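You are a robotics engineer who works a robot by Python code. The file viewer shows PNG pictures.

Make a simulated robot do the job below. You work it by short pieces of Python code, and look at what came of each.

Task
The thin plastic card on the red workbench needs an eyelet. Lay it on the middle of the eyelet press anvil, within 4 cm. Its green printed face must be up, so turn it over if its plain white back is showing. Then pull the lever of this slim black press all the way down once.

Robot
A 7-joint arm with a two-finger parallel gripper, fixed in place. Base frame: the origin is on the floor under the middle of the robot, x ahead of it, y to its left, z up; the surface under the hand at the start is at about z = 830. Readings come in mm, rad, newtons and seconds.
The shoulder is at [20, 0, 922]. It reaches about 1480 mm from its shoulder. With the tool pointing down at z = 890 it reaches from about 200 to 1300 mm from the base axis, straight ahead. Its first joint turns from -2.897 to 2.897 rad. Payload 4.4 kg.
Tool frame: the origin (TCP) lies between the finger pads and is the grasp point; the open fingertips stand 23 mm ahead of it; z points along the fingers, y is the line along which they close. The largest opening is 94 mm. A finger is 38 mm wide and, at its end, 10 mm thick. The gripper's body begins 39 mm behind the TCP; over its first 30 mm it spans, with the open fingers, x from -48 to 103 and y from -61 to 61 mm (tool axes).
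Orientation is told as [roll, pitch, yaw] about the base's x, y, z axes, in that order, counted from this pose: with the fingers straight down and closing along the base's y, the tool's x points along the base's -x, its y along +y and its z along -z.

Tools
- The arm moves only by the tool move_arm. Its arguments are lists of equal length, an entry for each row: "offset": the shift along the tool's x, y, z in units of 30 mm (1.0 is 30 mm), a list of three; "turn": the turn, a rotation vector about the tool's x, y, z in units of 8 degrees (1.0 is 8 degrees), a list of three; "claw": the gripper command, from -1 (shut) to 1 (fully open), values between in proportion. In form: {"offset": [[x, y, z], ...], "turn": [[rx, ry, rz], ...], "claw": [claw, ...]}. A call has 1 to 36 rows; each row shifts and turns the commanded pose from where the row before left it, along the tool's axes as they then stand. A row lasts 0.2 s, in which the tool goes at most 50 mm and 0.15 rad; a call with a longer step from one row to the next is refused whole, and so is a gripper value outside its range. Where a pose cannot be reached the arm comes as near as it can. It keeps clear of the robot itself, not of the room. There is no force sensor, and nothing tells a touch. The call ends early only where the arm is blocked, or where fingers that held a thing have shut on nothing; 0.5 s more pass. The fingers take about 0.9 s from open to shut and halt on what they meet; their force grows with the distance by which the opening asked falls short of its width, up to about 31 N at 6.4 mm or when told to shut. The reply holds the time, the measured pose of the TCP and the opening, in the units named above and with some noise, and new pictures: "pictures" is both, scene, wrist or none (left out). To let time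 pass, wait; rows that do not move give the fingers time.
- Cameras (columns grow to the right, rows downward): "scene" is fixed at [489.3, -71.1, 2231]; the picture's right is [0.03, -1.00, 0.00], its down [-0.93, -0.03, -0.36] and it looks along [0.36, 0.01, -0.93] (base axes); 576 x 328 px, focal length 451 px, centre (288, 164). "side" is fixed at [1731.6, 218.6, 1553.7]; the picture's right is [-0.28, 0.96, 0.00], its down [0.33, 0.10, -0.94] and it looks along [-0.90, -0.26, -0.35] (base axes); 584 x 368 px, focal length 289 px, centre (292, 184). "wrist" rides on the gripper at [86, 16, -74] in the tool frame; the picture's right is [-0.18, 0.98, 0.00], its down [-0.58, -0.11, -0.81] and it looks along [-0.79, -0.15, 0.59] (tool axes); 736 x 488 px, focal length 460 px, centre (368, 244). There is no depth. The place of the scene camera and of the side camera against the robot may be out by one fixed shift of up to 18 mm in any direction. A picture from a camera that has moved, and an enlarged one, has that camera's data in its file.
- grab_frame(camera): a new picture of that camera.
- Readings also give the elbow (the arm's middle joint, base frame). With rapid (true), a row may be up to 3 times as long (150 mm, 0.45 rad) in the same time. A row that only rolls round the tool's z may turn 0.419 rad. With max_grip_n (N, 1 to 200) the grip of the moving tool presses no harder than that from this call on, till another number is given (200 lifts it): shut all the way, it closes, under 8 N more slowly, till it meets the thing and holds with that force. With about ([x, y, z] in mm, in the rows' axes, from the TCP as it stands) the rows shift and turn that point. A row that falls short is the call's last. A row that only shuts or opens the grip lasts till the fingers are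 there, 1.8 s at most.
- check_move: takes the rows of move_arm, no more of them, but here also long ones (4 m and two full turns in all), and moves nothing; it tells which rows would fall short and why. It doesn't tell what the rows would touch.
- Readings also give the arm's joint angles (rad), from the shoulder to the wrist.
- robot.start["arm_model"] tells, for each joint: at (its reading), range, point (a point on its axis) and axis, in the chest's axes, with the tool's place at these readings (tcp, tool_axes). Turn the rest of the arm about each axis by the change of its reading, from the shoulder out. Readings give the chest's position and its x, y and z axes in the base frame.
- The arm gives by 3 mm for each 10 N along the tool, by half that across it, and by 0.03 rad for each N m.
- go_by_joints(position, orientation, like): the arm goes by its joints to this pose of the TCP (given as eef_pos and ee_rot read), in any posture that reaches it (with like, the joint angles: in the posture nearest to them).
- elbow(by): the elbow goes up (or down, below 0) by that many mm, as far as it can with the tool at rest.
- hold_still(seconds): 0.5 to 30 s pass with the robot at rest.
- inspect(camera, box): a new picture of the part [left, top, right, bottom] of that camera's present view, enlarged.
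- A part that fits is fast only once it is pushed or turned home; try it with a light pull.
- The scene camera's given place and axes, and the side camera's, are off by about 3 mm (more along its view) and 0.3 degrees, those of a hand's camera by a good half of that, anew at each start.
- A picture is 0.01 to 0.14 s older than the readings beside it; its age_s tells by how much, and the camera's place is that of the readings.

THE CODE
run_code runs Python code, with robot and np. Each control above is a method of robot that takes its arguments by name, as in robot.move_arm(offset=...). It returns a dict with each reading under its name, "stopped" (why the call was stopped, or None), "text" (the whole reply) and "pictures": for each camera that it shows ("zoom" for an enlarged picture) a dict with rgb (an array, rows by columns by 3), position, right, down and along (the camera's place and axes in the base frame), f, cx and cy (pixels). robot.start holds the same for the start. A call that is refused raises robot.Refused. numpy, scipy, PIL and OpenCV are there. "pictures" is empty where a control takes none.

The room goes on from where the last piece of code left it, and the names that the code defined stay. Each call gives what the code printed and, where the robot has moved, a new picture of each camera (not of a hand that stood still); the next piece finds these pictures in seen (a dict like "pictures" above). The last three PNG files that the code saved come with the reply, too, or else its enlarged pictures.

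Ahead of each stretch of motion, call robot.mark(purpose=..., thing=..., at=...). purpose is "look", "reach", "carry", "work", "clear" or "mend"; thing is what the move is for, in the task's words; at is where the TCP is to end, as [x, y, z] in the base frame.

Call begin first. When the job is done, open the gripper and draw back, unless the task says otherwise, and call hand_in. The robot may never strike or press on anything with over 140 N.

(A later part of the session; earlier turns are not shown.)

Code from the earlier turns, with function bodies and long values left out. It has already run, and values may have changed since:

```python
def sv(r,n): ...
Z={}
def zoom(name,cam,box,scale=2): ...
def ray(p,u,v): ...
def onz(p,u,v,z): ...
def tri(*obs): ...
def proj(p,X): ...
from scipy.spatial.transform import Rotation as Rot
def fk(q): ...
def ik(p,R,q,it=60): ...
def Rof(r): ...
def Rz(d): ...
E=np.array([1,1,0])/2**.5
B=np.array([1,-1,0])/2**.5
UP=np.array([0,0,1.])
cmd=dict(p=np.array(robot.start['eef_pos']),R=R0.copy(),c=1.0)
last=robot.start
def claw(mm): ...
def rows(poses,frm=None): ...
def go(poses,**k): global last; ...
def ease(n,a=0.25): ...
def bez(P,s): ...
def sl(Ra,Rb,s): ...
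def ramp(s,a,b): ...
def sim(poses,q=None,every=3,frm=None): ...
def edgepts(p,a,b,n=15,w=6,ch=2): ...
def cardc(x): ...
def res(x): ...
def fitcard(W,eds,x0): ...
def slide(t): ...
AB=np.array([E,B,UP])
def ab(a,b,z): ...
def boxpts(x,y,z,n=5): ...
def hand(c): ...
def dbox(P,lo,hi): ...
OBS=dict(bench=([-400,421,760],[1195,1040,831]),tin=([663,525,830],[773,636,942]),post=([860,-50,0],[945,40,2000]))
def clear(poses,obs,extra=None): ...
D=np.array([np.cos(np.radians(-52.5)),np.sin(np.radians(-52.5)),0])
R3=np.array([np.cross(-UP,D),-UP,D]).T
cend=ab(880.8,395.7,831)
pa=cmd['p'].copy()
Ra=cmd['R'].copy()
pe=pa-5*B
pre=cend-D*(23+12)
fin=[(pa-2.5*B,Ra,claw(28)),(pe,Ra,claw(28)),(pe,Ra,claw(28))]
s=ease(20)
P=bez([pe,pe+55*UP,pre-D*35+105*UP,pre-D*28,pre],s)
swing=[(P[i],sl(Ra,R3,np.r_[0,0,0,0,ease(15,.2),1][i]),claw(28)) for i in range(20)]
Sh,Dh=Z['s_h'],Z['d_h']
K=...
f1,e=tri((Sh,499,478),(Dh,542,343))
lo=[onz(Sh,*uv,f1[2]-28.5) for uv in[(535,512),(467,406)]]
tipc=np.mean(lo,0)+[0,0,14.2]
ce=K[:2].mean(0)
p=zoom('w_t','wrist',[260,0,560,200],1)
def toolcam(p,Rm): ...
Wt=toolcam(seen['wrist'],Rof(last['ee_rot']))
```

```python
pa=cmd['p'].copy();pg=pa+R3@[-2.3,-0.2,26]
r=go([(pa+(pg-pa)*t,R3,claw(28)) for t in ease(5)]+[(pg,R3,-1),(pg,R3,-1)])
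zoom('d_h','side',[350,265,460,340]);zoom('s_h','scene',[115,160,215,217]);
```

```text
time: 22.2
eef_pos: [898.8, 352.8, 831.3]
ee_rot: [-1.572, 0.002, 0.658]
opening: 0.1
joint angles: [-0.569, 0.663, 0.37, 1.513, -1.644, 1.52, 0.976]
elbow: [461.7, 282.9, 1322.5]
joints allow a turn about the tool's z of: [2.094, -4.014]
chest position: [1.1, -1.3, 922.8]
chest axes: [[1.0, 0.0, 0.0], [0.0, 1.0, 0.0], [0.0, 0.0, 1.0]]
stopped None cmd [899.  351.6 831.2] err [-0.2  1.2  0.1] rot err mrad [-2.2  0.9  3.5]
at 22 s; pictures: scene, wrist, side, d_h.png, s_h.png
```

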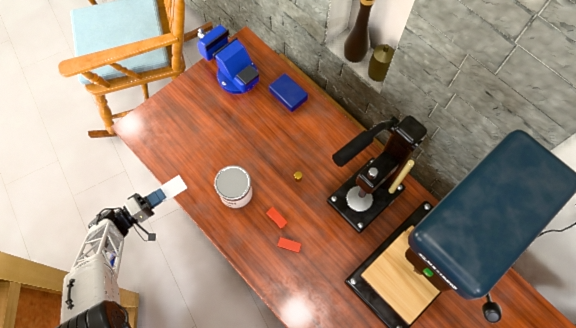

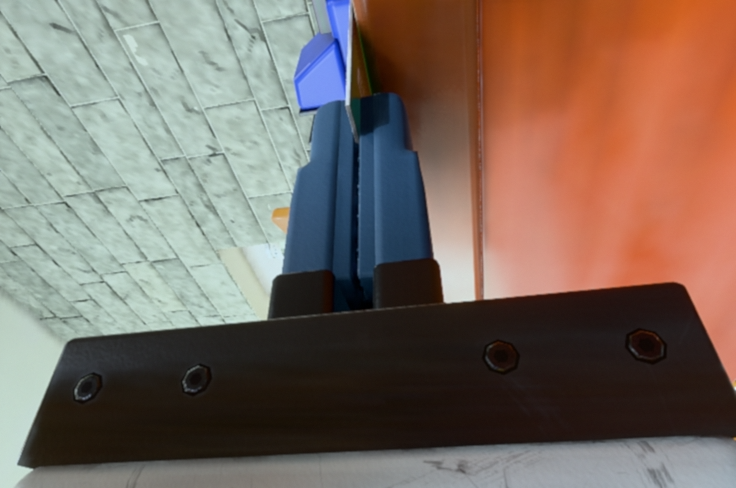

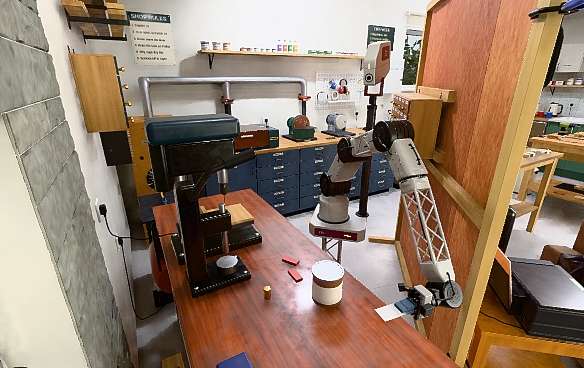

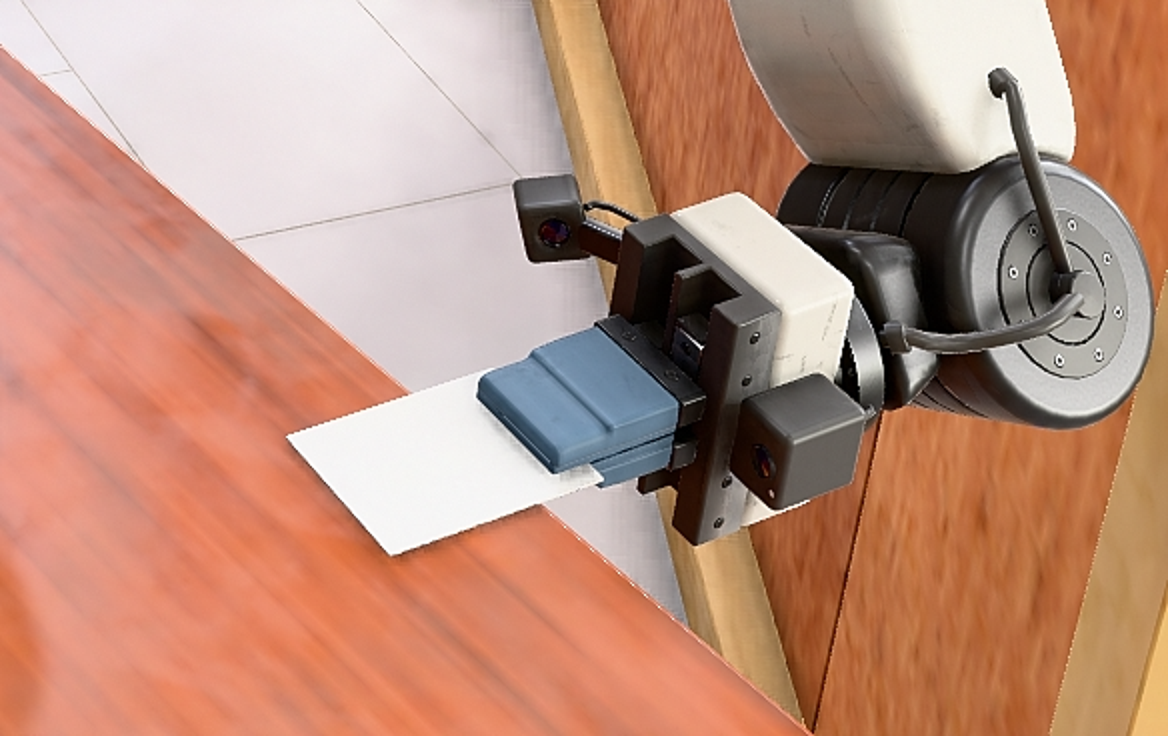

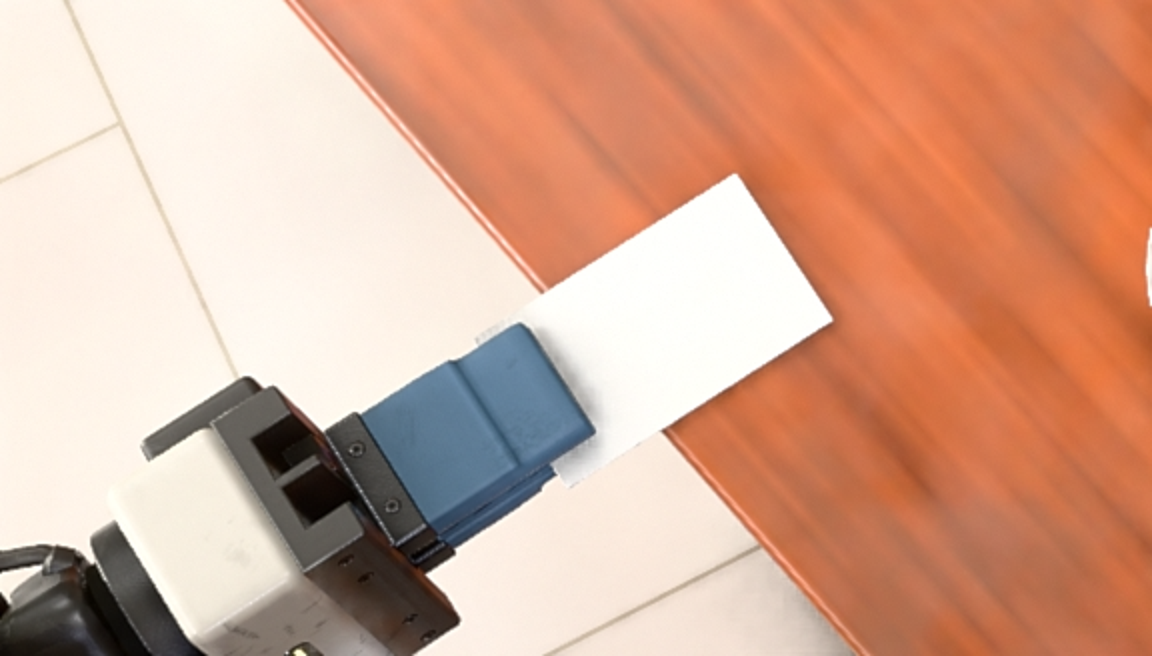

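```python
sh=np.array([-6.5,-11,-6.])
anv=np.array([904.6,-279.3,890.8])+sh;print(AB@anv)
th=np.radians(11)
R4l=np.array([E,UP,B]).T;R4=Rot.from_rotvec(E*th).as_matrix()@R4l;print(R4[:,2]*100)
OBS.update(plate=([355,768,830],[505,1010,860]),anvil=([389,799,830],[471,881,885]),ram=([418,828,926],[442,852,1130]),head=([400,808,1010],[460,1000,1100]),brass=([605,745,830],[637,775,870]),er=([440,550,830],[615,650,847]),drill=([60,620,830],[285,1050,1420]))
cardpts=boxpts((-27,27),(-.4,.4),(8,94),7)
pa=cmd['p'].copy();pq=ab(429.8,722,920)
n=32;s=ease(n);P=bez([pa,pa+170*UP,ab(730,420,1130),ab(440,560,1010),ab(430,640,935),pq],s)
R4u=R4@Rz(180)
ro=np.r_[0,0,0,0,ease(25,.14),1,1,1]
carry=[(P[i],sl(R3,R4u,ro[i])@Rz(-180*ro[i]),-1) for i in range(n)]
sim(carry);clear(carry,OBS,cardpts)
print(robot.check_move(**rows(carry))['text'])
```

```text
[429.8 840.3 884.8]
[ 69.4 -69.4 -19.1]
n 32 max step 30.3 max turn 0.147
0 [899.  351.6 833.1] wrist [791.2 492.  833.1] [-0.57, 0.66, 0.37, 1.51, -1.64, 1.52, 0.97] 0.0
3 [897.9 349.8 861.5] wrist [790.1 490.2 861.5] [-0.57, 0.63, 0.36, 1.53, -1.64, 1.52, 0.95] 0.0
6 [888.7 333.7 921. ] wrist [779.8 473.3 923. ] [-0.56, 0.56, 0.33, 1.59, -1.65, 1.5, 0.72] 0.0
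9 [862.3 281.4 986.9] wrist [751.1 418.9 993.6] [-0.52, 0.44, 0.29, 1.72, -1.67, 1.44, 0.26] 0.0
12 [ 829.5  204.6 1021.8] wrist [ 715.9  339.9 1033.3] [-0.46, 0.34, 0.27, 1.86, -1.72, 1.37, -0.16] 0.0
15 [ 799.3  119.3 1029.5] wrist [ 683.6  252.2 1045.7] [-0.37, 0.26, 0.26, 1.98, -1.8, 1.29, -0.55] 0.0
18 [ 776.1   32.2 1017.8] wrist [ 658.2  162.6 1038.6] [-0.25, 0.22, 0.25, 2.08, -1.92, 1.21, -0.92] 0.0
21 [763.6 -53.9 991.4] wrist [ 643.8   73.9 1017. ] [-0.12, 0.22, 0.25, 2.14, -2.07, 1.14, -1.27] 0.0
24 [ 769.9 -134.5  954.7] wrist [648.3  -9.5 984.9] [0.01, 0.27, 0.24, 2.15, -2.23, 1.08, -1.62] 0.0
27 [ 794.9 -185.   928.2] wrist [672.1 -62.  961.8] [0.09, 0.34, 0.23, 2.12, -2.33, 1.04, -1.88] 0.0
30 [ 813.1 -205.3  920.4] wrist [690.3 -82.4 954.1] [0.12, 0.37, 0.23, 2.08, -2.36, 1.03, -1.9] 0.0
31 [ 814.4 -206.6  920. ] wrist [691.6 -83.8 953.8] [0.12, 0.37, 0.23, 2.08, -2.36, 1.03, -1.9] 0.0
bench min 1.7 at 0 [2, 7, 11, 22, 38, 56, 71, 79, 91, 102, 112, 121, 129, 137, 144, 151, 149, 139, 129, 118, 107, 97, 86, 76, 68, 62, 57, 54, 50, 48, 47, 46]
tin min 43.6 at 10 
post min 104.8 at 0 
plate min 41.7 at 31 
anvil min 16.7 at 31 [494, 494, 493, 492, 489, 485, 478, 468, 455, 441, 424, 406, 387, 362, 334, 306, 278, 251, 224, 199, 174, 151, 129, 106, 82, 61, 42, 28, 21, 18, 17, 17]
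ram min 27.2 at 31 
head min 95.5 at 25 
brass min 124.4 at 31 
er min 34.4 at 31 
drill min 95.5 at 31 
every row is in reach
at 22 s; pictures: scene, wrist, side
```

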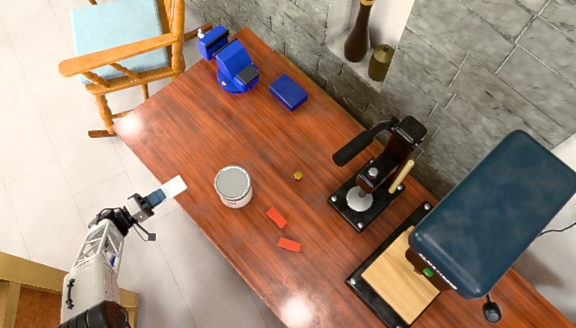

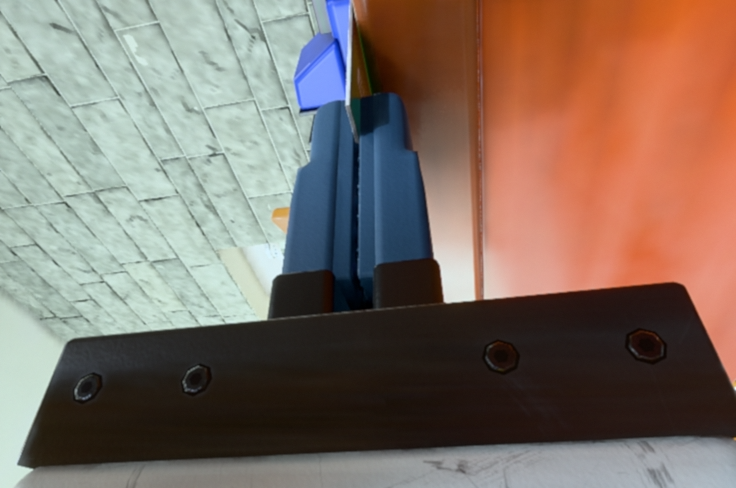

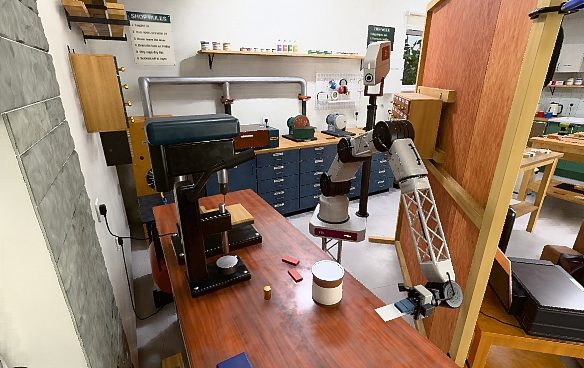

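```python
robot.mark(purpose='carry',thing='thin plastic card',at=ab(429.8,776,903.5).tolist())
r=go(carry)
zoom('d_h','side',[200,230,300,295]);zoom('s_h','scene',[300,180,400,237]);
```

```text
time: 29.1
eef_pos: [814.5, -205.4, 918.7]
ee_rot: [1.379, -0.001, -2.35]
opening: 0.1
joint angles: [0.124, 0.361, 0.244, 2.07, -2.363, 1.025, -1.899]
elbow: [369.2, -40.2, 1489.0]
joints allow a turn about the tool's z of: [4.887, -1.047]
chest position: [1.1, -1.3, 922.8]
chest axes: [[1.0, 0.0, 0.0], [0.0, 1.0, 0.0], [0.0, 0.0, 1.0]]
stopped None cmd [ 814.4 -206.6  920. ] err [ 0.1  1.2 -1.3] rot err mrad [-0.8  0.6  6.2]
at 29 s; pictures: scene, wrist, side, d_h.png, s_h.png
```

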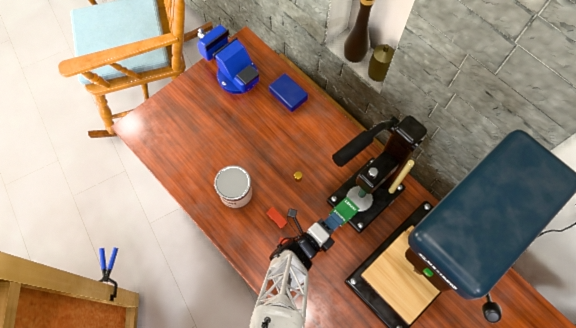

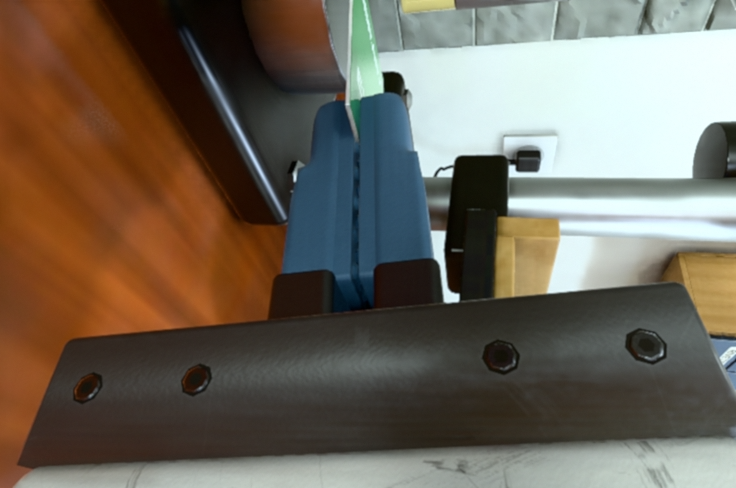

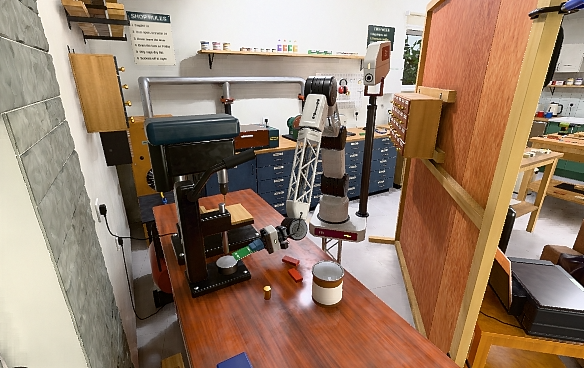

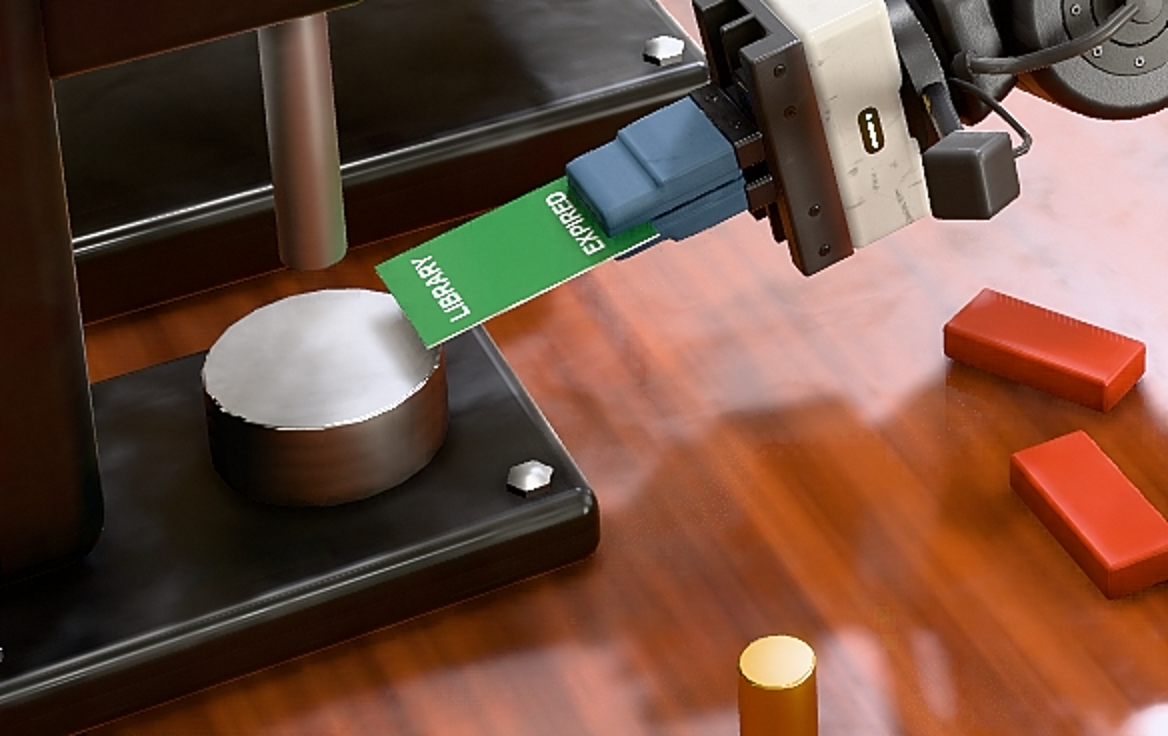

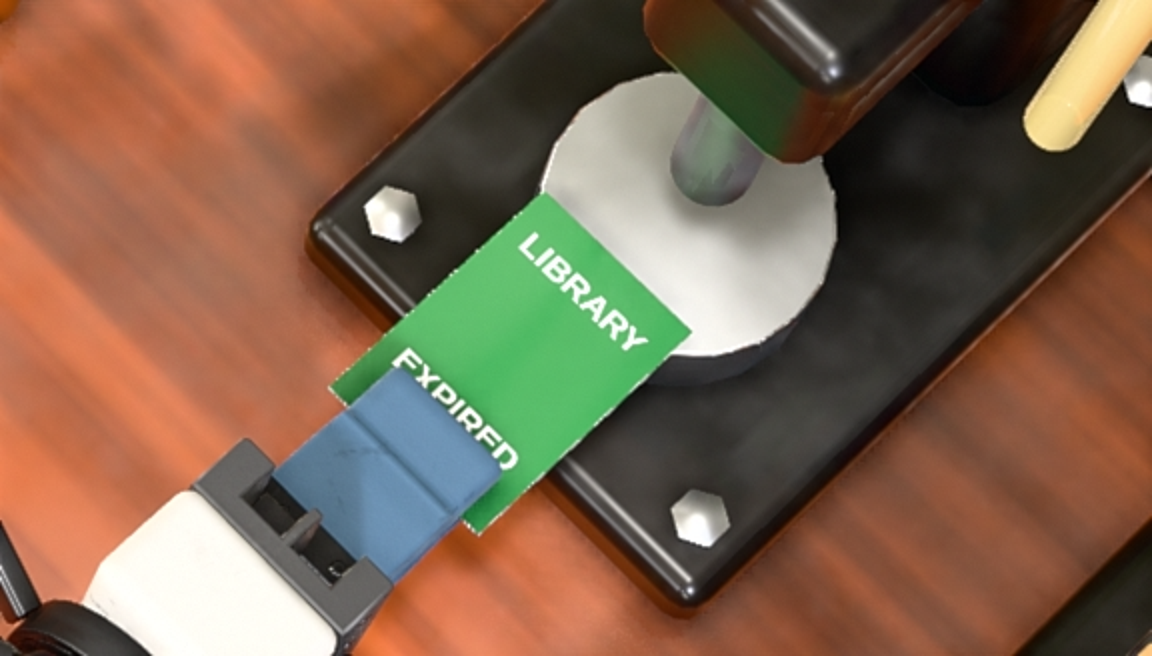

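```python
Sh,Dh=Z['s_h'],Z['d_h']
for a,b in [((545,191),(427,347)),((692,331),(375,267)),((328,387),(659,234))]:
    x,e=tri((Sh,*a),(Dh,*b));print(AB@(x+sh),e,'tool',R4.T@(x+sh-cmd['p']))
x,e=tri((Sh,688,214),(Dh,322,358));print('anvil',AB@(x+sh),e)
print([AB@(cmd['p']+R4@v) for v in([27,0,94],[-27,0,94],[27,0,8])])
```

```text
[459.  812.8 898.1] [1.3, 1.3] tool [29.2 -4.2 93.3]
[405.5 813.4 898. ] [1.3, 1.3] tool [-24.3  -4.2  93.9]
[458.3 728.5 914.6] [1.0, 1.0] tool [28.5 -4.1  7.5]
anvil [429.8 840.5 885.1] [1.1, 1.1]
[array([456.8, 814.3, 902.1]), array([402.8, 814.3, 902.1]), array([456.8, 729.9, 918.5])]
at 29 s; pictures: none, as the robot has not moved
```

```python
pa=cmd['p'].copy();pl=pa+ab(-2.4,55.5,-11.5)
P=bez([pa,pa+ab(-2.4,40,0),pa+ab(-2.4,55.5,-2),pl],ease(8))
r=go([(p,R4,-1) for p in P]+[(pl,R4,-1)],pictures='none')
zoom('d_h0','side',[200,230,300,295])
robot.mark(purpose='clear',thing='thin plastic card',at=(pl-60*B).tolist())
r=go([(pl,R4,claw(w)) for w in (14,24,34,44)])
zoom('d_h','side',[200,230,300,295]);zoom('s_h','scene',[300,180,400,237]);
```

```text
time: 31.2
eef_pos: [851.5, -246.9, 908.0]
ee_rot: [1.379, -0.001, -2.35]
opening: 0.1
joint angles: [0.173, 0.417, 0.239, 1.993, -2.407, 0.99, -1.899]
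elbow: [397.1, -66.8, 1470.9]
joints allow a turn about the tool's z of: [4.887, -1.047]
chest position: [1.1, -1.3, 922.8]
chest axes: [[1.0, 0.0, 0.0], [0.0, 1.0, 0.0], [0.0, 0.0, 1.0]]
stopped None cmd [ 852.  -247.6  908.5] err [-0.5  0.7 -0.5] rot err mrad [-0.8  0.6  6.2]
time: 32.5
eef_pos: [851.5, -246.8, 908.0]
ee_rot: [1.379, -0.001, -2.35]
opening: 43.8
joint angles: [0.173, 0.417, 0.239, 1.993, -2.407, 0.99, -1.899]
elbow: [397.1, -66.8, 1470.9]
joints allow a turn about the tool's z of: [4.887, -1.047]
chest position: [1.1, -1.3, 922.8]
chest axes: [[1.0, 0.0, 0.0], [0.0, 1.0, 0.0], [0.0, 0.0, 1.0]]
stopped None cmd [ 852.  -247.6  908.5] err [-0.5  0.8 -0.5] rot err mrad [-0.8  0.6  6.2]
at 33 s; pictures: scene, wrist, side, d_h0.png, d_h.png, s_h.png
```

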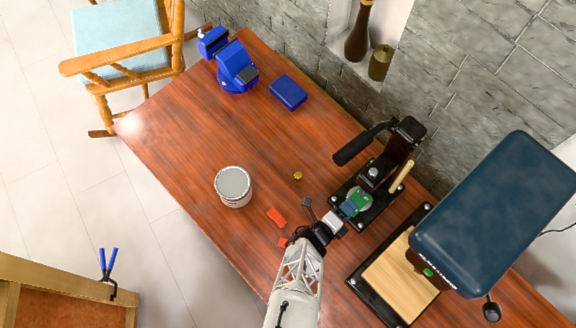

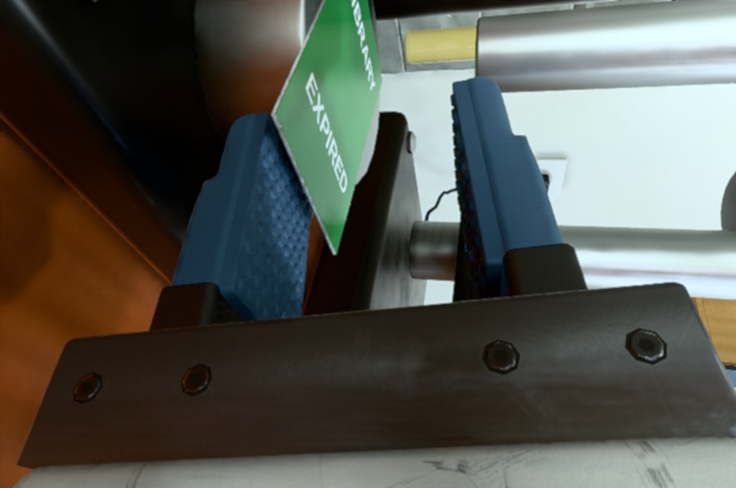

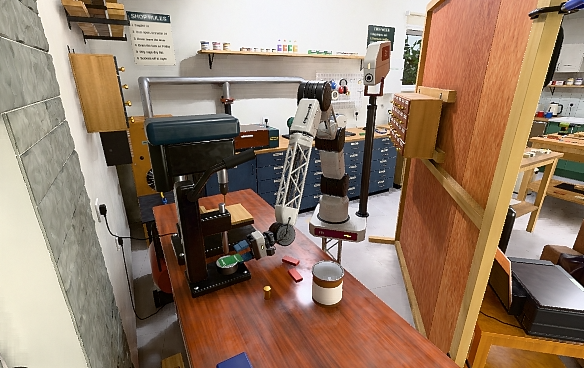

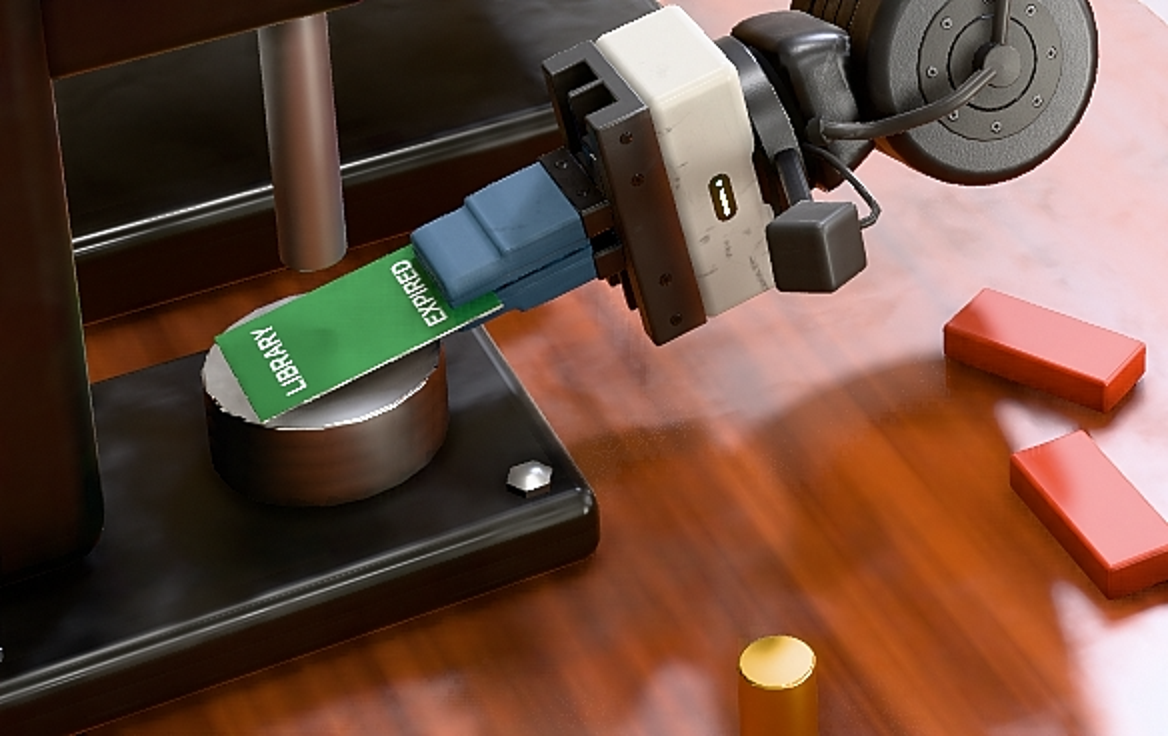

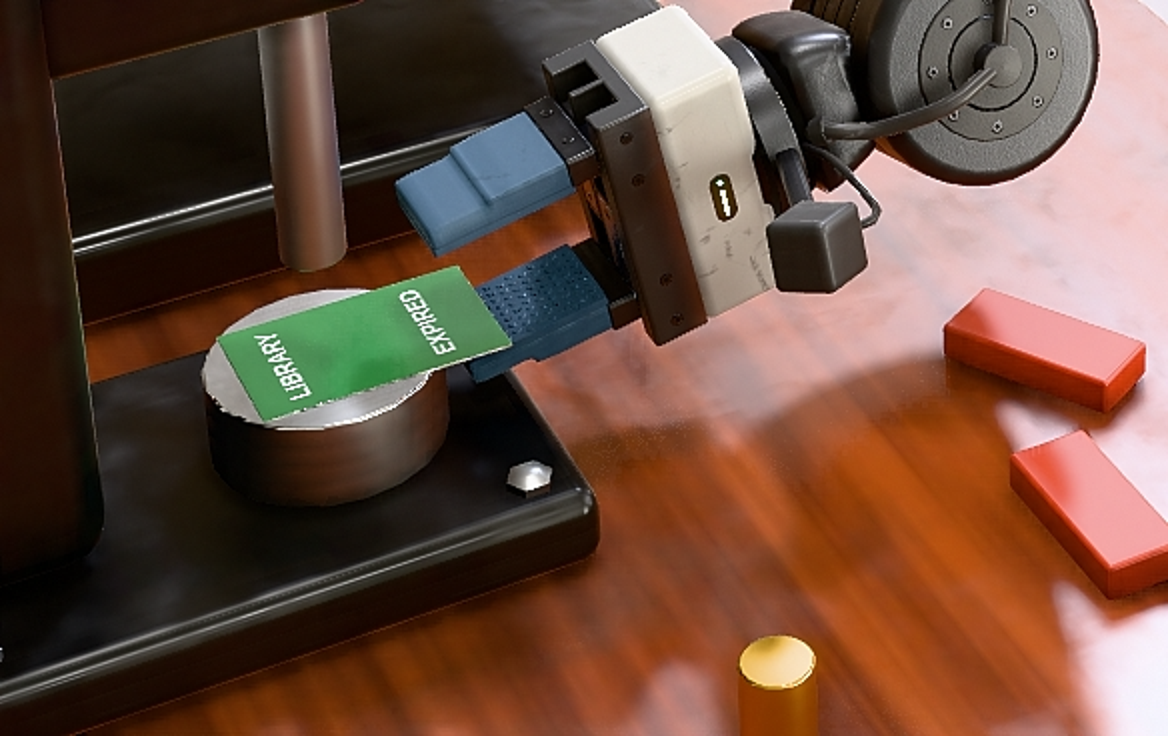

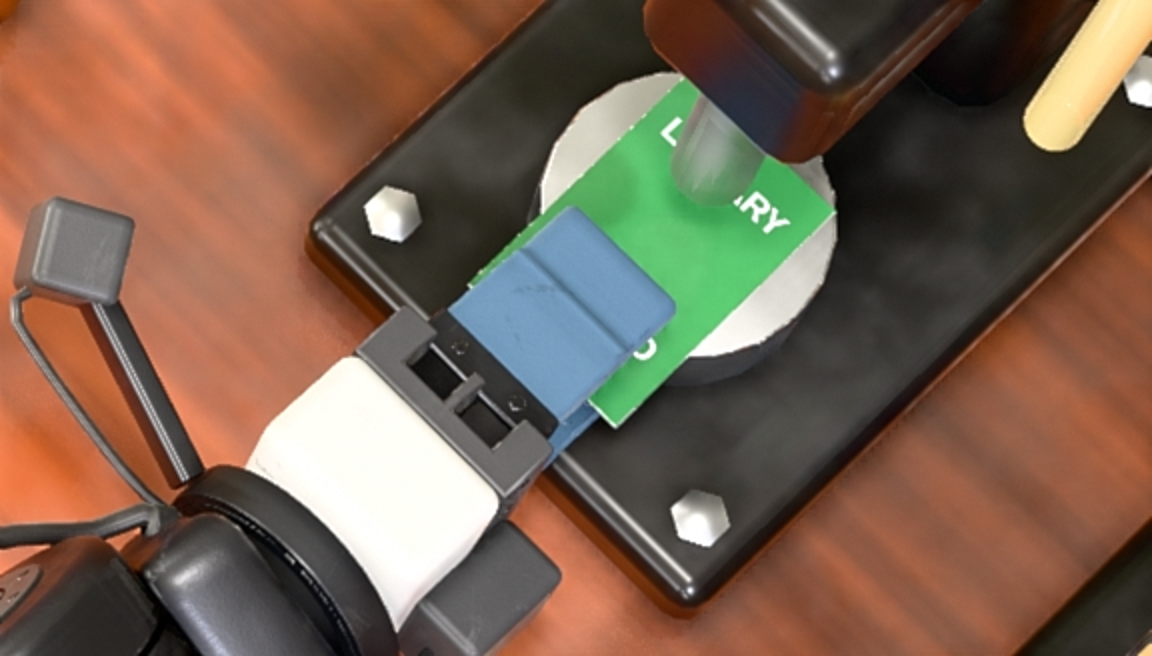

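```python
Sh,Dh=Z['s_h'],Z['d_h']
K=np.array([onz(Dh,*uv,891.6) for uv in[(217,337),(268,421),(513,344),(457,266)]]);print('card centre - anvil',AB@(K.mean(0)-onz(Dh,322,358,891)))
shl=ab(-14.8,4.2,-2.5)
def ona(p,u,v,a):
    o,d=ray(p,u,v);return AB@(o+d*(a-o@E)/(d@E)+shl)
print('hub',[ona(Z['d_lev'],336,514,a) for a in(488,493,498)])
print('end top/bot',ona(Z['d_lev'],872,78,489),ona(Z['d_lev'],908,167,489))
print('start top/bot',ona(Z['d_lev'],610,180,489),ona(Z['d_lev'],648,273,489))
print('head top corners',[AB@(onz(Z['s_anv'],*uv,1100)+shl) for uv in[(500,55),(640,185),(870,0)]])
print('head top front',ona(Z['d_lev'],683,690,466),'bottom',ona(Z['d_anv'],585,2,466),ona(Z['d_anv'],302,72,466))
print('column',ona(Z['d_lev'],172,570,440),ona(Z['d_lev'],388,570,470),[AB@(onz(Z['s_lev'],*uv,1225)+shl) for uv in[(708,195),(853,65),(1022,215),(880,350)]])
zoom('d_press','side',[165,180,265,275]);zoom('s_hub','scene',[372,108,430,150]);
```

```text
card centre - anvil [ -1.7 -15.7   0.6]
hub [array([ 473.2,  939.2, 1197.1]), array([ 478.2,  939.9, 1199.1]), array([ 483.2,  940.7, 1201.1])]
end top/bot [ 474.2  736.3 1327.1] [ 474.2  724.  1292.2]
start top/bot [ 474.2  834.7 1302.2] [ 474.2  824.  1266.7]
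head top corners [array([ 450.9,  818. , 1097.5]), array([ 400.9,  818.4, 1097.5]), array([ 394.3,  900.9, 1097.5])]
head top front [ 451.2  817.2 1090.8] bottom [ 451.2  824.2 1031.6] [ 451.2  919.9 1031.7]
column [ 425.2  989.4 1168.2] [ 455.2  921.3 1165.2] [array([ 456.5,  925.1, 1222.5]), array([ 455.7,  982.1, 1222.5]), array([ 396. ,  981. , 1222.5]), array([ 395.9,  924.4, 1222.5])]
at 33 s; pictures: d_press.png, s_hub.png
```

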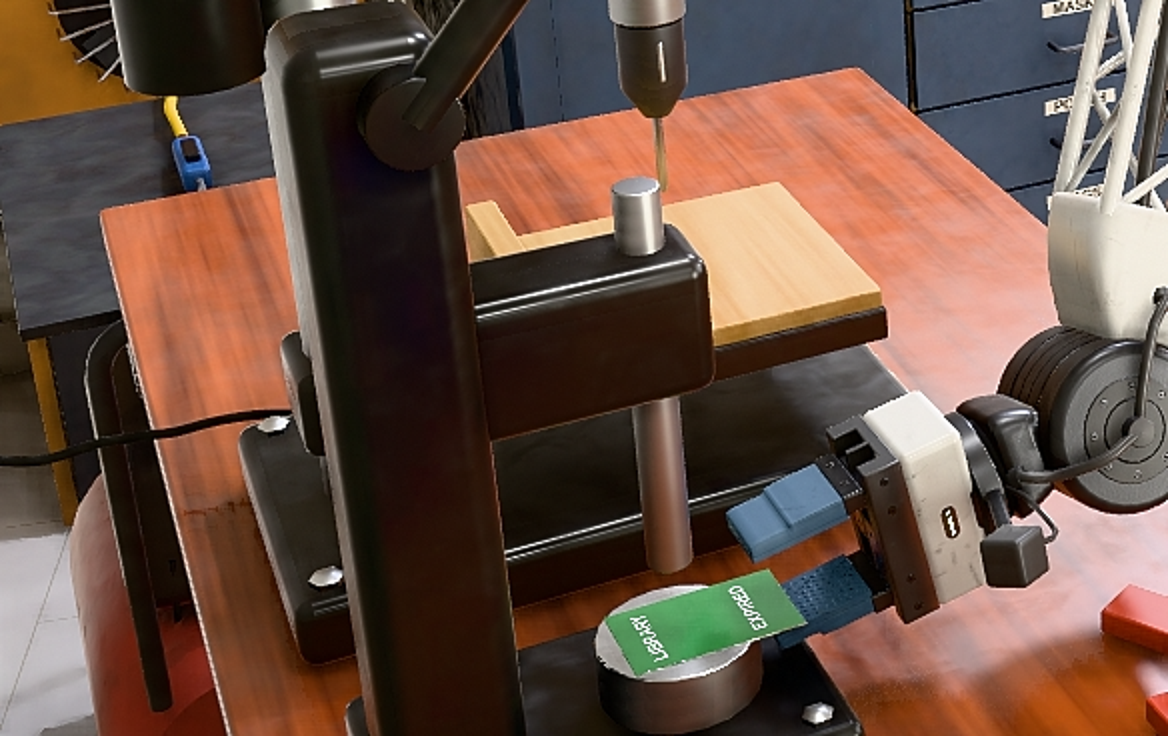

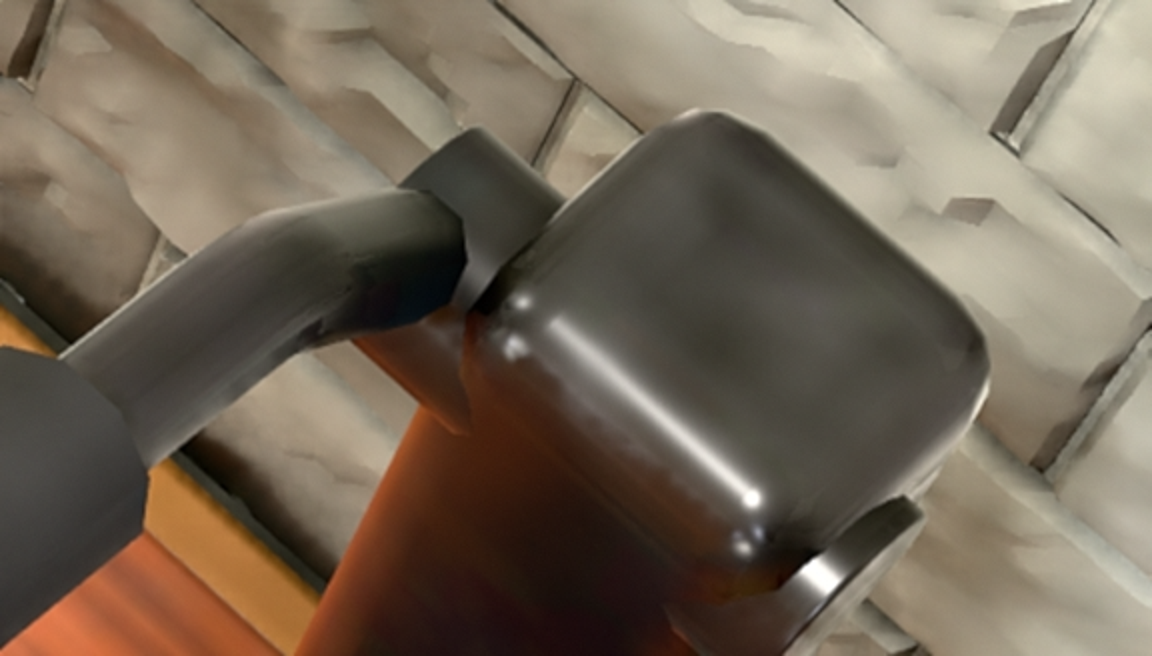

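```python
hub=ab(474.2,940,1199);hA=ab(474.2,730.2,1309.7);hB=ab(474.2,829.4,1284.5)
hd=(hB-hA)/np.linalg.norm(hB-hA)
al=np.radians(72);zt=B*np.cos(al)-UP*np.sin(al);R5=np.array([np.cross(-E,zt),-E,zt]).T
pgl=hA+25*hd+2*zt
def hclear(poses):
    o=[]
    for P,Q,c in poses:
        X=hand(c)@Q.T+P;t=np.clip((X-hA)@hd,0,150);o.append(np.linalg.norm(X-hA-t[:,None]*hd,axis=1).min()-17)
    print('handle',np.round(o).astype(int).tolist())
pa=cmd['p'].copy();pre=pgl-30*zt-14*hd
back=[(pa-B*d,R4,claw(44)) for d in(3,11,24,42)]
n=22;u=(np.arange(400)+.5)/400;v=np.minimum(1,np.minimum(.62+u*3,(1-u)/.3));ss=np.r_[0,np.cumsum(v)];s=np.interp(np.arange(1,n+1)/n,np.linspace(0,1,401),ss/ss[-1])
P=bez([back[-1][0],ab(430,640,910),ab(470,600,1200),ab(474,660,1385),pre],s)
ro=np.r_[0,0,ease(19,.15),1]
up=[(P[i],sl(R4,R5,ro[i]),claw(44+26*ramp(s[i],.1,.5))) for i in range(n)]
OBS['card']=([400,781,884],[456,869,887]);OBS['head']=([398,812,1025],[456,1000,1100])
q=sim(back+up);clear(up,OBS);hclear(up)
def lev(phi,p0=None,c=-1):
    p0=pgl if p0 is None else p0
    M=Rot.from_rotvec(-E*np.radians(phi)).as_matrix();return (hub+M@(p0-hub),M@R5,c)
arc=[lev(f,c=claw(32)) for f in range(0,81,8)]
sim(arc,q,2,(pre,R5));clear(arc,OBS)
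print(robot.check_move(**rows(back+up+arc[:10]))['text'])
```

```text
n 26 max step 28.5 max turn 0.113
0 [ 849.9 -245.4  908.5] wrist [ 727.  -122.6  942.3] [0.17, 0.41, 0.24, 2.0, -2.4, 1.0, -1.9] 0.0
3 [ 822.3 -217.9  908.5] wrist [699.4 -95.  942.3] [0.14, 0.38, 0.25, 2.05, -2.38, 1.03, -1.89] 0.0
6 [ 789.4 -175.7  949.5] wrist [667.8 -51.9 984.9] [0.08, 0.3, 0.24, 2.12, -2.29, 1.02, -1.93] 0.0
9 [ 776.3 -148.3 1029.3] wrist [ 673.5  -16.6 1087.7] [0.02, 0.21, 0.15, 2.13, -1.93, 0.89, -2.03] 0.0
12 [ 775.  -133.7 1113.7] wrist [ 694.9   -3.5 1202.9] [0.0, 0.16, 0.05, 2.08, -1.46, 0.83, -2.21] 0.0
15 [ 781.8 -128.6 1198.8] wrist [ 721.3  -12.4 1317.9] [0.02, 0.15, -0.04, 1.98, -1.01, 0.87, -2.39] 0.0
18 [ 798.5 -135.  1282.4] wrist [ 752.1  -43.9 1426.9] [0.06, 0.17, -0.11, 1.85, -0.64, 0.99, -2.49] 0.0
21 [ 829.6 -159.8 1339. ] wrist [ 790.3 -101.8 1501.5] [0.13, 0.23, -0.15, 1.7, -0.34, 1.11, -2.5] 0.0
24 [ 851.8 -181.2 1334.8] wrist [ 813.1 -142.5 1503.2] [0.18, 0.28, -0.15, 1.64, -0.2, 1.12, -2.47] 0.0
25 [ 853.1 -182.4 1333.6] wrist [ 814.4 -143.8 1502. ] [0.18, 0.28, -0.15, 1.64, -0.2, 1.12, -2.47] 0.0
bench min 39.6 at 0 
tin min 124.0 at 2 
post min 518.2 at 8 
plate min 39.0 at 0 
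anvil min 64.0 at 0 
ram min 82.7 at 0 
head min 107.8 at 0 
brass min 125.8 at 0 
er min 27.0 at 0 
drill min 95.5 at 0 
card min 46.0 at 0 
handle [322, 313, 295, 271, 245, 218, 191, 162, 130, 100, 73, 53, 45, 49, 35, 24, 21, 20, 19, 18, 18, 18]
n 11 max step 39.300000000000004 max turn 0.14
0 [ 869.2 -198.6 1301.6] wrist [ 830.5 -159.9 1470. ] [0.19, 0.31, -0.14, 1.64, -0.2, 1.08, -2.48] 0.0
2 [ 854.3 -183.7 1246.7] wrist [ 784.3 -113.7 1393.4] [0.15, 0.23, -0.09, 1.81, -0.51, 0.76, -2.21] 0.0
4 [ 850.6 -180.  1188. ] wrist [ 754.7  -84.1 1301.8] [0.11, 0.2, -0.02, 1.93, -1.09, 0.57, -1.65] 0.0
6 [ 858.5 -187.9 1130.2] wrist [ 744.2  -73.6 1202.2] [0.1, 0.2, 0.1, 1.96, -1.8, 0.64, -0.96] 0.0
8 [ 877.4 -206.8 1077.8] wrist [ 753.5  -82.9 1102.4] [0.11, 0.25, 0.21, 1.94, -2.23, 0.9, -0.57] 0.0
10 [ 905.8 -235.2 1034.7] wrist [ 781.9 -111.2 1010. ] [0.14, 0.36, 0.28, 1.87, -2.45, 1.2, -0.39] 0.0
bench min 111.1 at 10 
tin min 133.1 at 10 
post min 595.0 at 6 
plate min 119.7 at 10 
anvil min 99.7 at 10 
ram min 6.2 at 10 [163, 145, 127, 108, 91, 74, 60, 50, 36, 21, 6]
head min -7.8 at 10 [186, 165, 142, 120, 97, 76, 55, 36, 20, 4, -8]
brass min 133.3 at 10 
er min 95.1 at 10 
drill min 121.9 at 10 
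card min 94.9 at 10 
every row is in reach
at 33 s; pictures: scene, wrist, side
```

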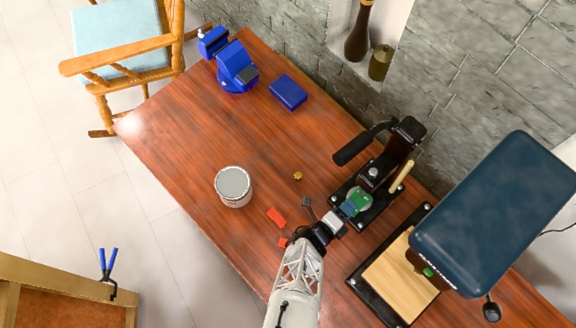

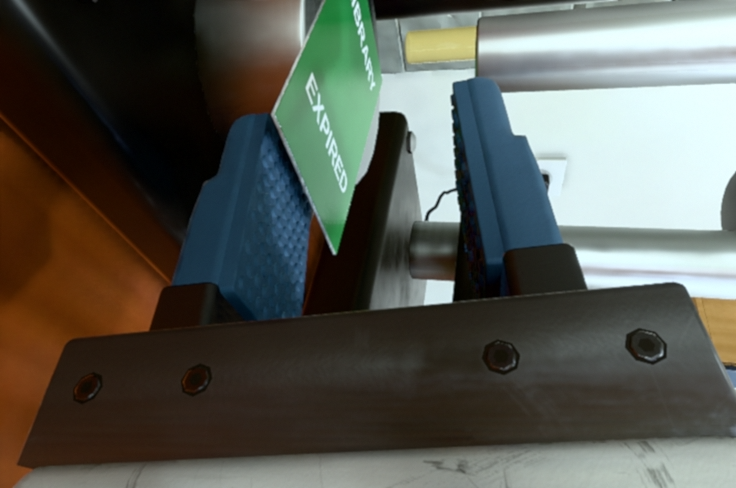

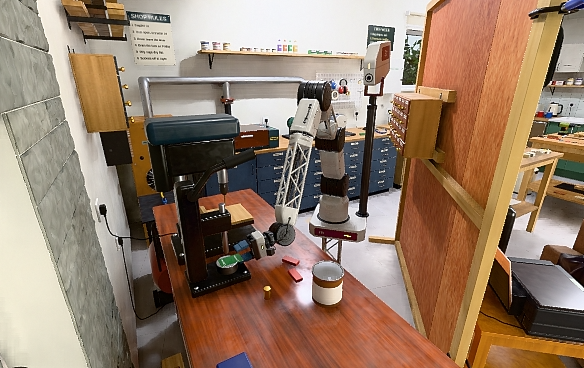

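```python
back=[(pa-B*d,R4,claw(44)) for d in(4,15,30,42)]
r=go(back,pictures='none')
s=ease(22,.2);P=bez([back[-1][0],ab(430,640,910),ab(470,600,1200),ab(474,660,1375),pre],s)
up=[(P[i],sl(R4,R5,ro[i]),claw(44+26*ramp(s[i],.1,.5))) for i in range(22)]
clear(up,{k:OBS[k] for k in('bench','er','card','plate')});hclear(up)
robot.mark(purpose='reach',thing='lever of the eyelet press',at=pgl.tolist())
r=go(up)
zoom('d_h','side',[185,115,295,205]);zoom('s_h','scene',[300,108,440,230]);
```

```text
time: 33.7
eef_pos: [822.9, -216.6, 908.6]
ee_rot: [1.379, 0.0, -2.35]
opening: 43.8
joint angles: [0.138, 0.379, 0.257, 2.047, -2.382, 1.025, -1.888]
elbow: [381.6, -50.2, 1479.2]
joints allow a turn about the tool's z of: [4.887, -1.047]
chest position: [1.1, -1.3, 922.8]
chest axes: [[1.0, 0.0, 0.0], [0.0, 1.0, 0.0], [0.0, 0.0, 1.0]]
stopped None cmd [ 822.3 -217.9  908.5] err [0.6 1.3 0.1] rot err mrad [-0.1 -0.1  6.2]
bench min 35.1 at 0 
er min 25.5 at 1 
card min 30.5 at 0 
plate min 23.2 at 0 [23, 33, 49, 72, 98, 125, 151, 177, 203, 229, 256, 283, 310, 338, 365, 392, 418, 441, 453, 454, 450, 448]
handle [323, 323, 319, 304, 281, 254, 226, 192, 159, 126, 94, 65, 40, 28, 35, 44, 31, 22, 20, 18, 18, 18]
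time: 38.4
eef_pos: [853.8, -181.6, 1333.8]
ee_rot: [-0.001, 0.312, 2.359]
opening: 69.9
joint angles: [0.178, 0.26, -0.11, 1.616, -0.194, 1.121, -2.477]
elbow: [201.0, -34.7, 1575.6]
joints allow a turn about the tool's z of: [5.411, -0.524]
chest position: [1.1, -1.3, 922.8]
chest axes: [[1.0, 0.0, 0.0], [0.0, 1.0, 0.0], [0.0, 0.0, 1.0]]
stopped None cmd [ 853.1 -182.4 1333.6] err [0.7 0.8 0.2] rot err mrad [2.2 0.9 3.1]
at 38 s; pictures: scene, wrist, side, d_h.png, s_h.png
```

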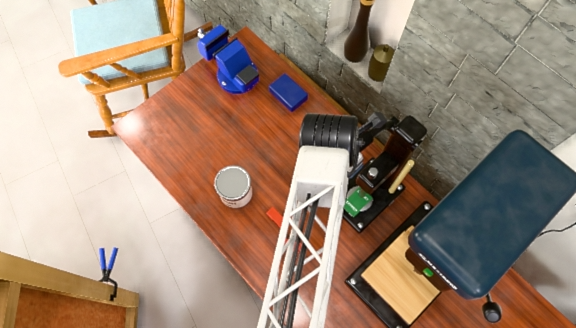

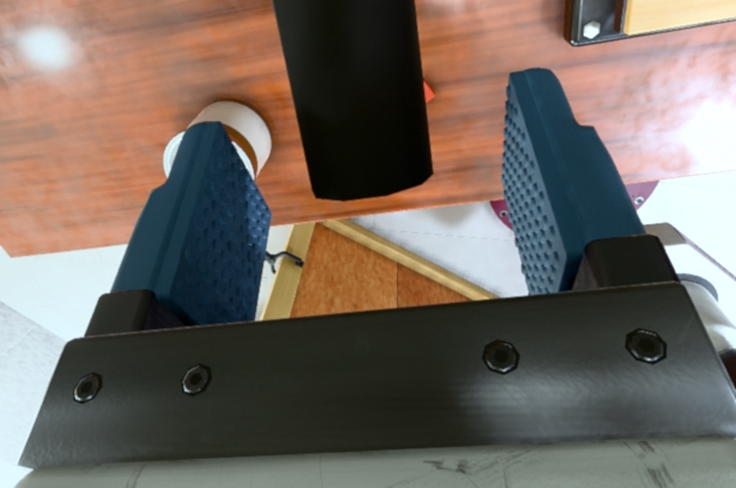

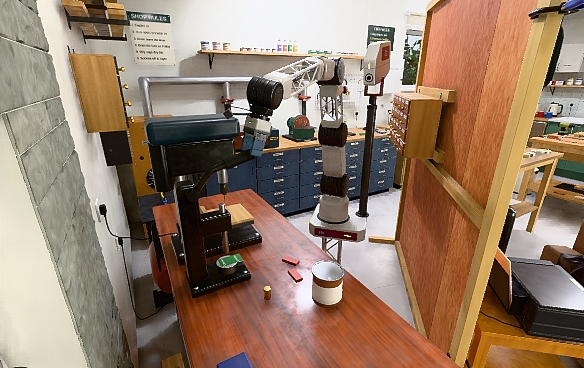

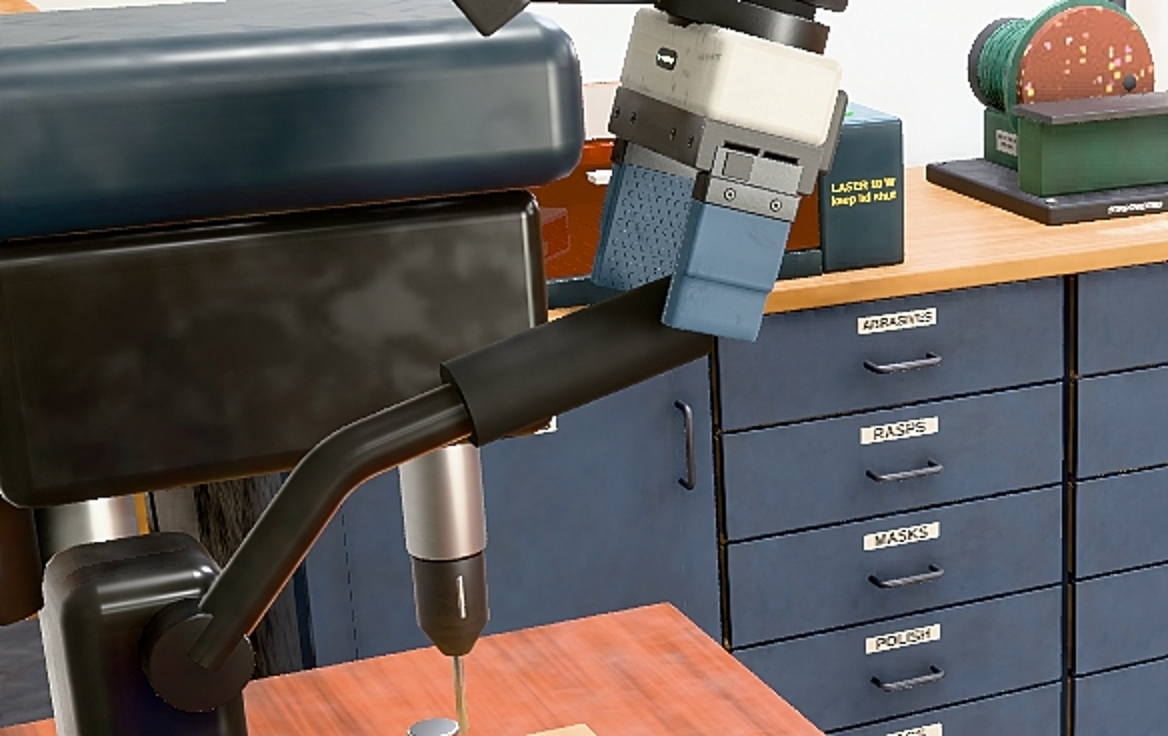

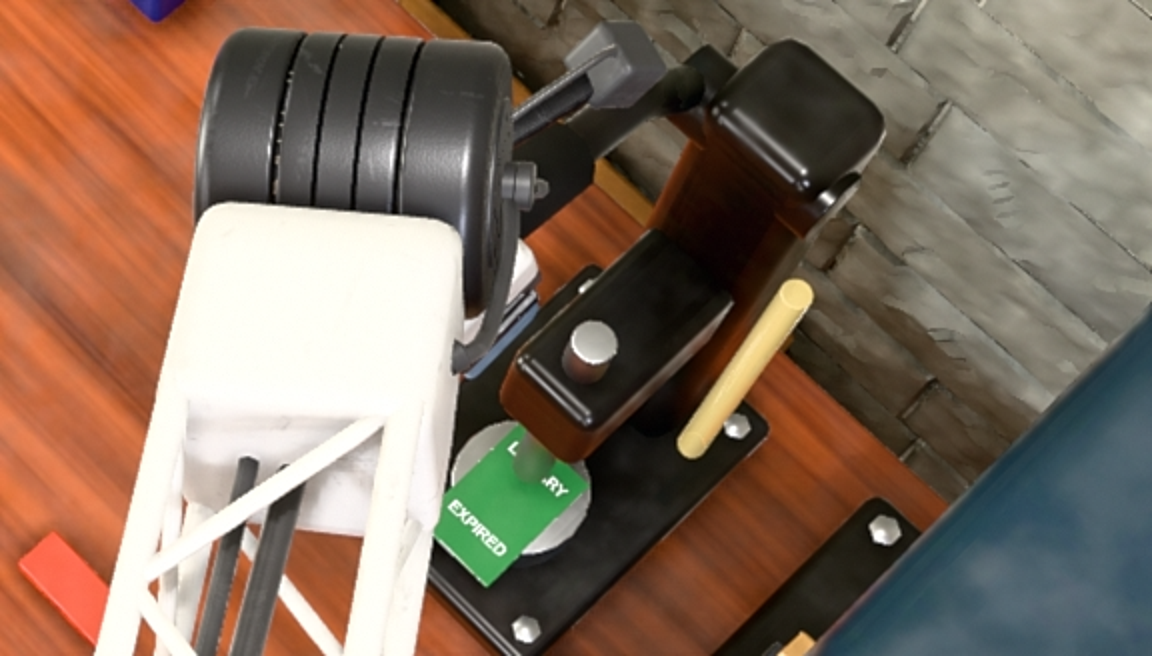

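```python
Dh=Z['d_h']
for v in([18,-44,22],[-18,-44,22],[19,35,23]):print(v,proj(Dh,cmd['p']+R5@v-shl))
Wt=toolcam(seen['wrist'],Rof(last['ee_rot']))
for t in(0,40):
    print([proj(Wt,R5.T@(hA+t*hd+sg*16*E-cmd['p'])) for sg in(1,-1)])
```

```text
[18, -44, 22] [671.5 324.8]
[-18, -44, 22] [754.  341.5]
[19, 35, 23] [599.1 284.6]
[array([321.8, 181.6]), array([429.4, 167.4])]
[array([293.3,  36.4]), array([412.7,  14.7])]
at 38 s; pictures: none, as the robot has not moved
```

```python
pgl=pgl+1*E
pa=cmd['p'].copy()
r=go([(pa+(pgl-pa)*t,R5,claw(70-16*t)) for t in ease(4)]+[(pgl,R5,-1),(pgl,R5,-1)],pictures='none')
if 25<r['opening']<40:
    robot.mark(purpose='work',thing='lever of the eyelet press',at=lev(60)[0].tolist())
    r=go([lev(35*t) for t in ease(11)])
zoom('d_h','side',[165,160,305,290]);
```

```text
time: 40.2
eef_pos: [872.2, -196.8, 1301.6]
ee_rot: [0.001, 0.312, 2.356]
opening: 35.8
joint angles: [0.192, 0.288, -0.091, 1.611, -0.195, 1.08, -2.48]
elbow: [224.9, -41.0, 1567.5]
joints allow a turn about the tool's z of: [5.411, -0.524]
chest position: [1.1, -1.3, 922.8]
chest axes: [[1.0, 0.0, -0.0001], [0.0, 1.0, -0.0001], [0.0001, 0.0001, 1.0]]
stopped None cmd [ 869.9 -197.9 1301.6] err [ 2.3  1.1 -0. ] rot err mrad [ 0.9  2.2 -0.5]
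time: 42.7
eef_pos: [854.5, -180.2, 1177.0]
ee_rot: [-0.005, 0.932, 2.355]
opening: 35.8
joint angles: [0.108, 0.152, 0.099, 1.876, -1.237, 0.56, -1.511]
elbow: [202.0, -20.2, 1571.6]
joints allow a turn about the tool's z of: [4.538, -1.396]
chest position: [1.1, -1.3, 922.8]
chest axes: [[1.0, 0.0, 0.0], [0.0, 1.0, 0.0], [0.0, 0.0, 1.0]]
stopped None cmd [ 851.9 -179.9 1177. ] err [ 2.6 -0.3  0. ] rot err mrad [-2.8 -7.   2.8]
at 43 s; pictures: scene, wrist, side, d_h.png
```

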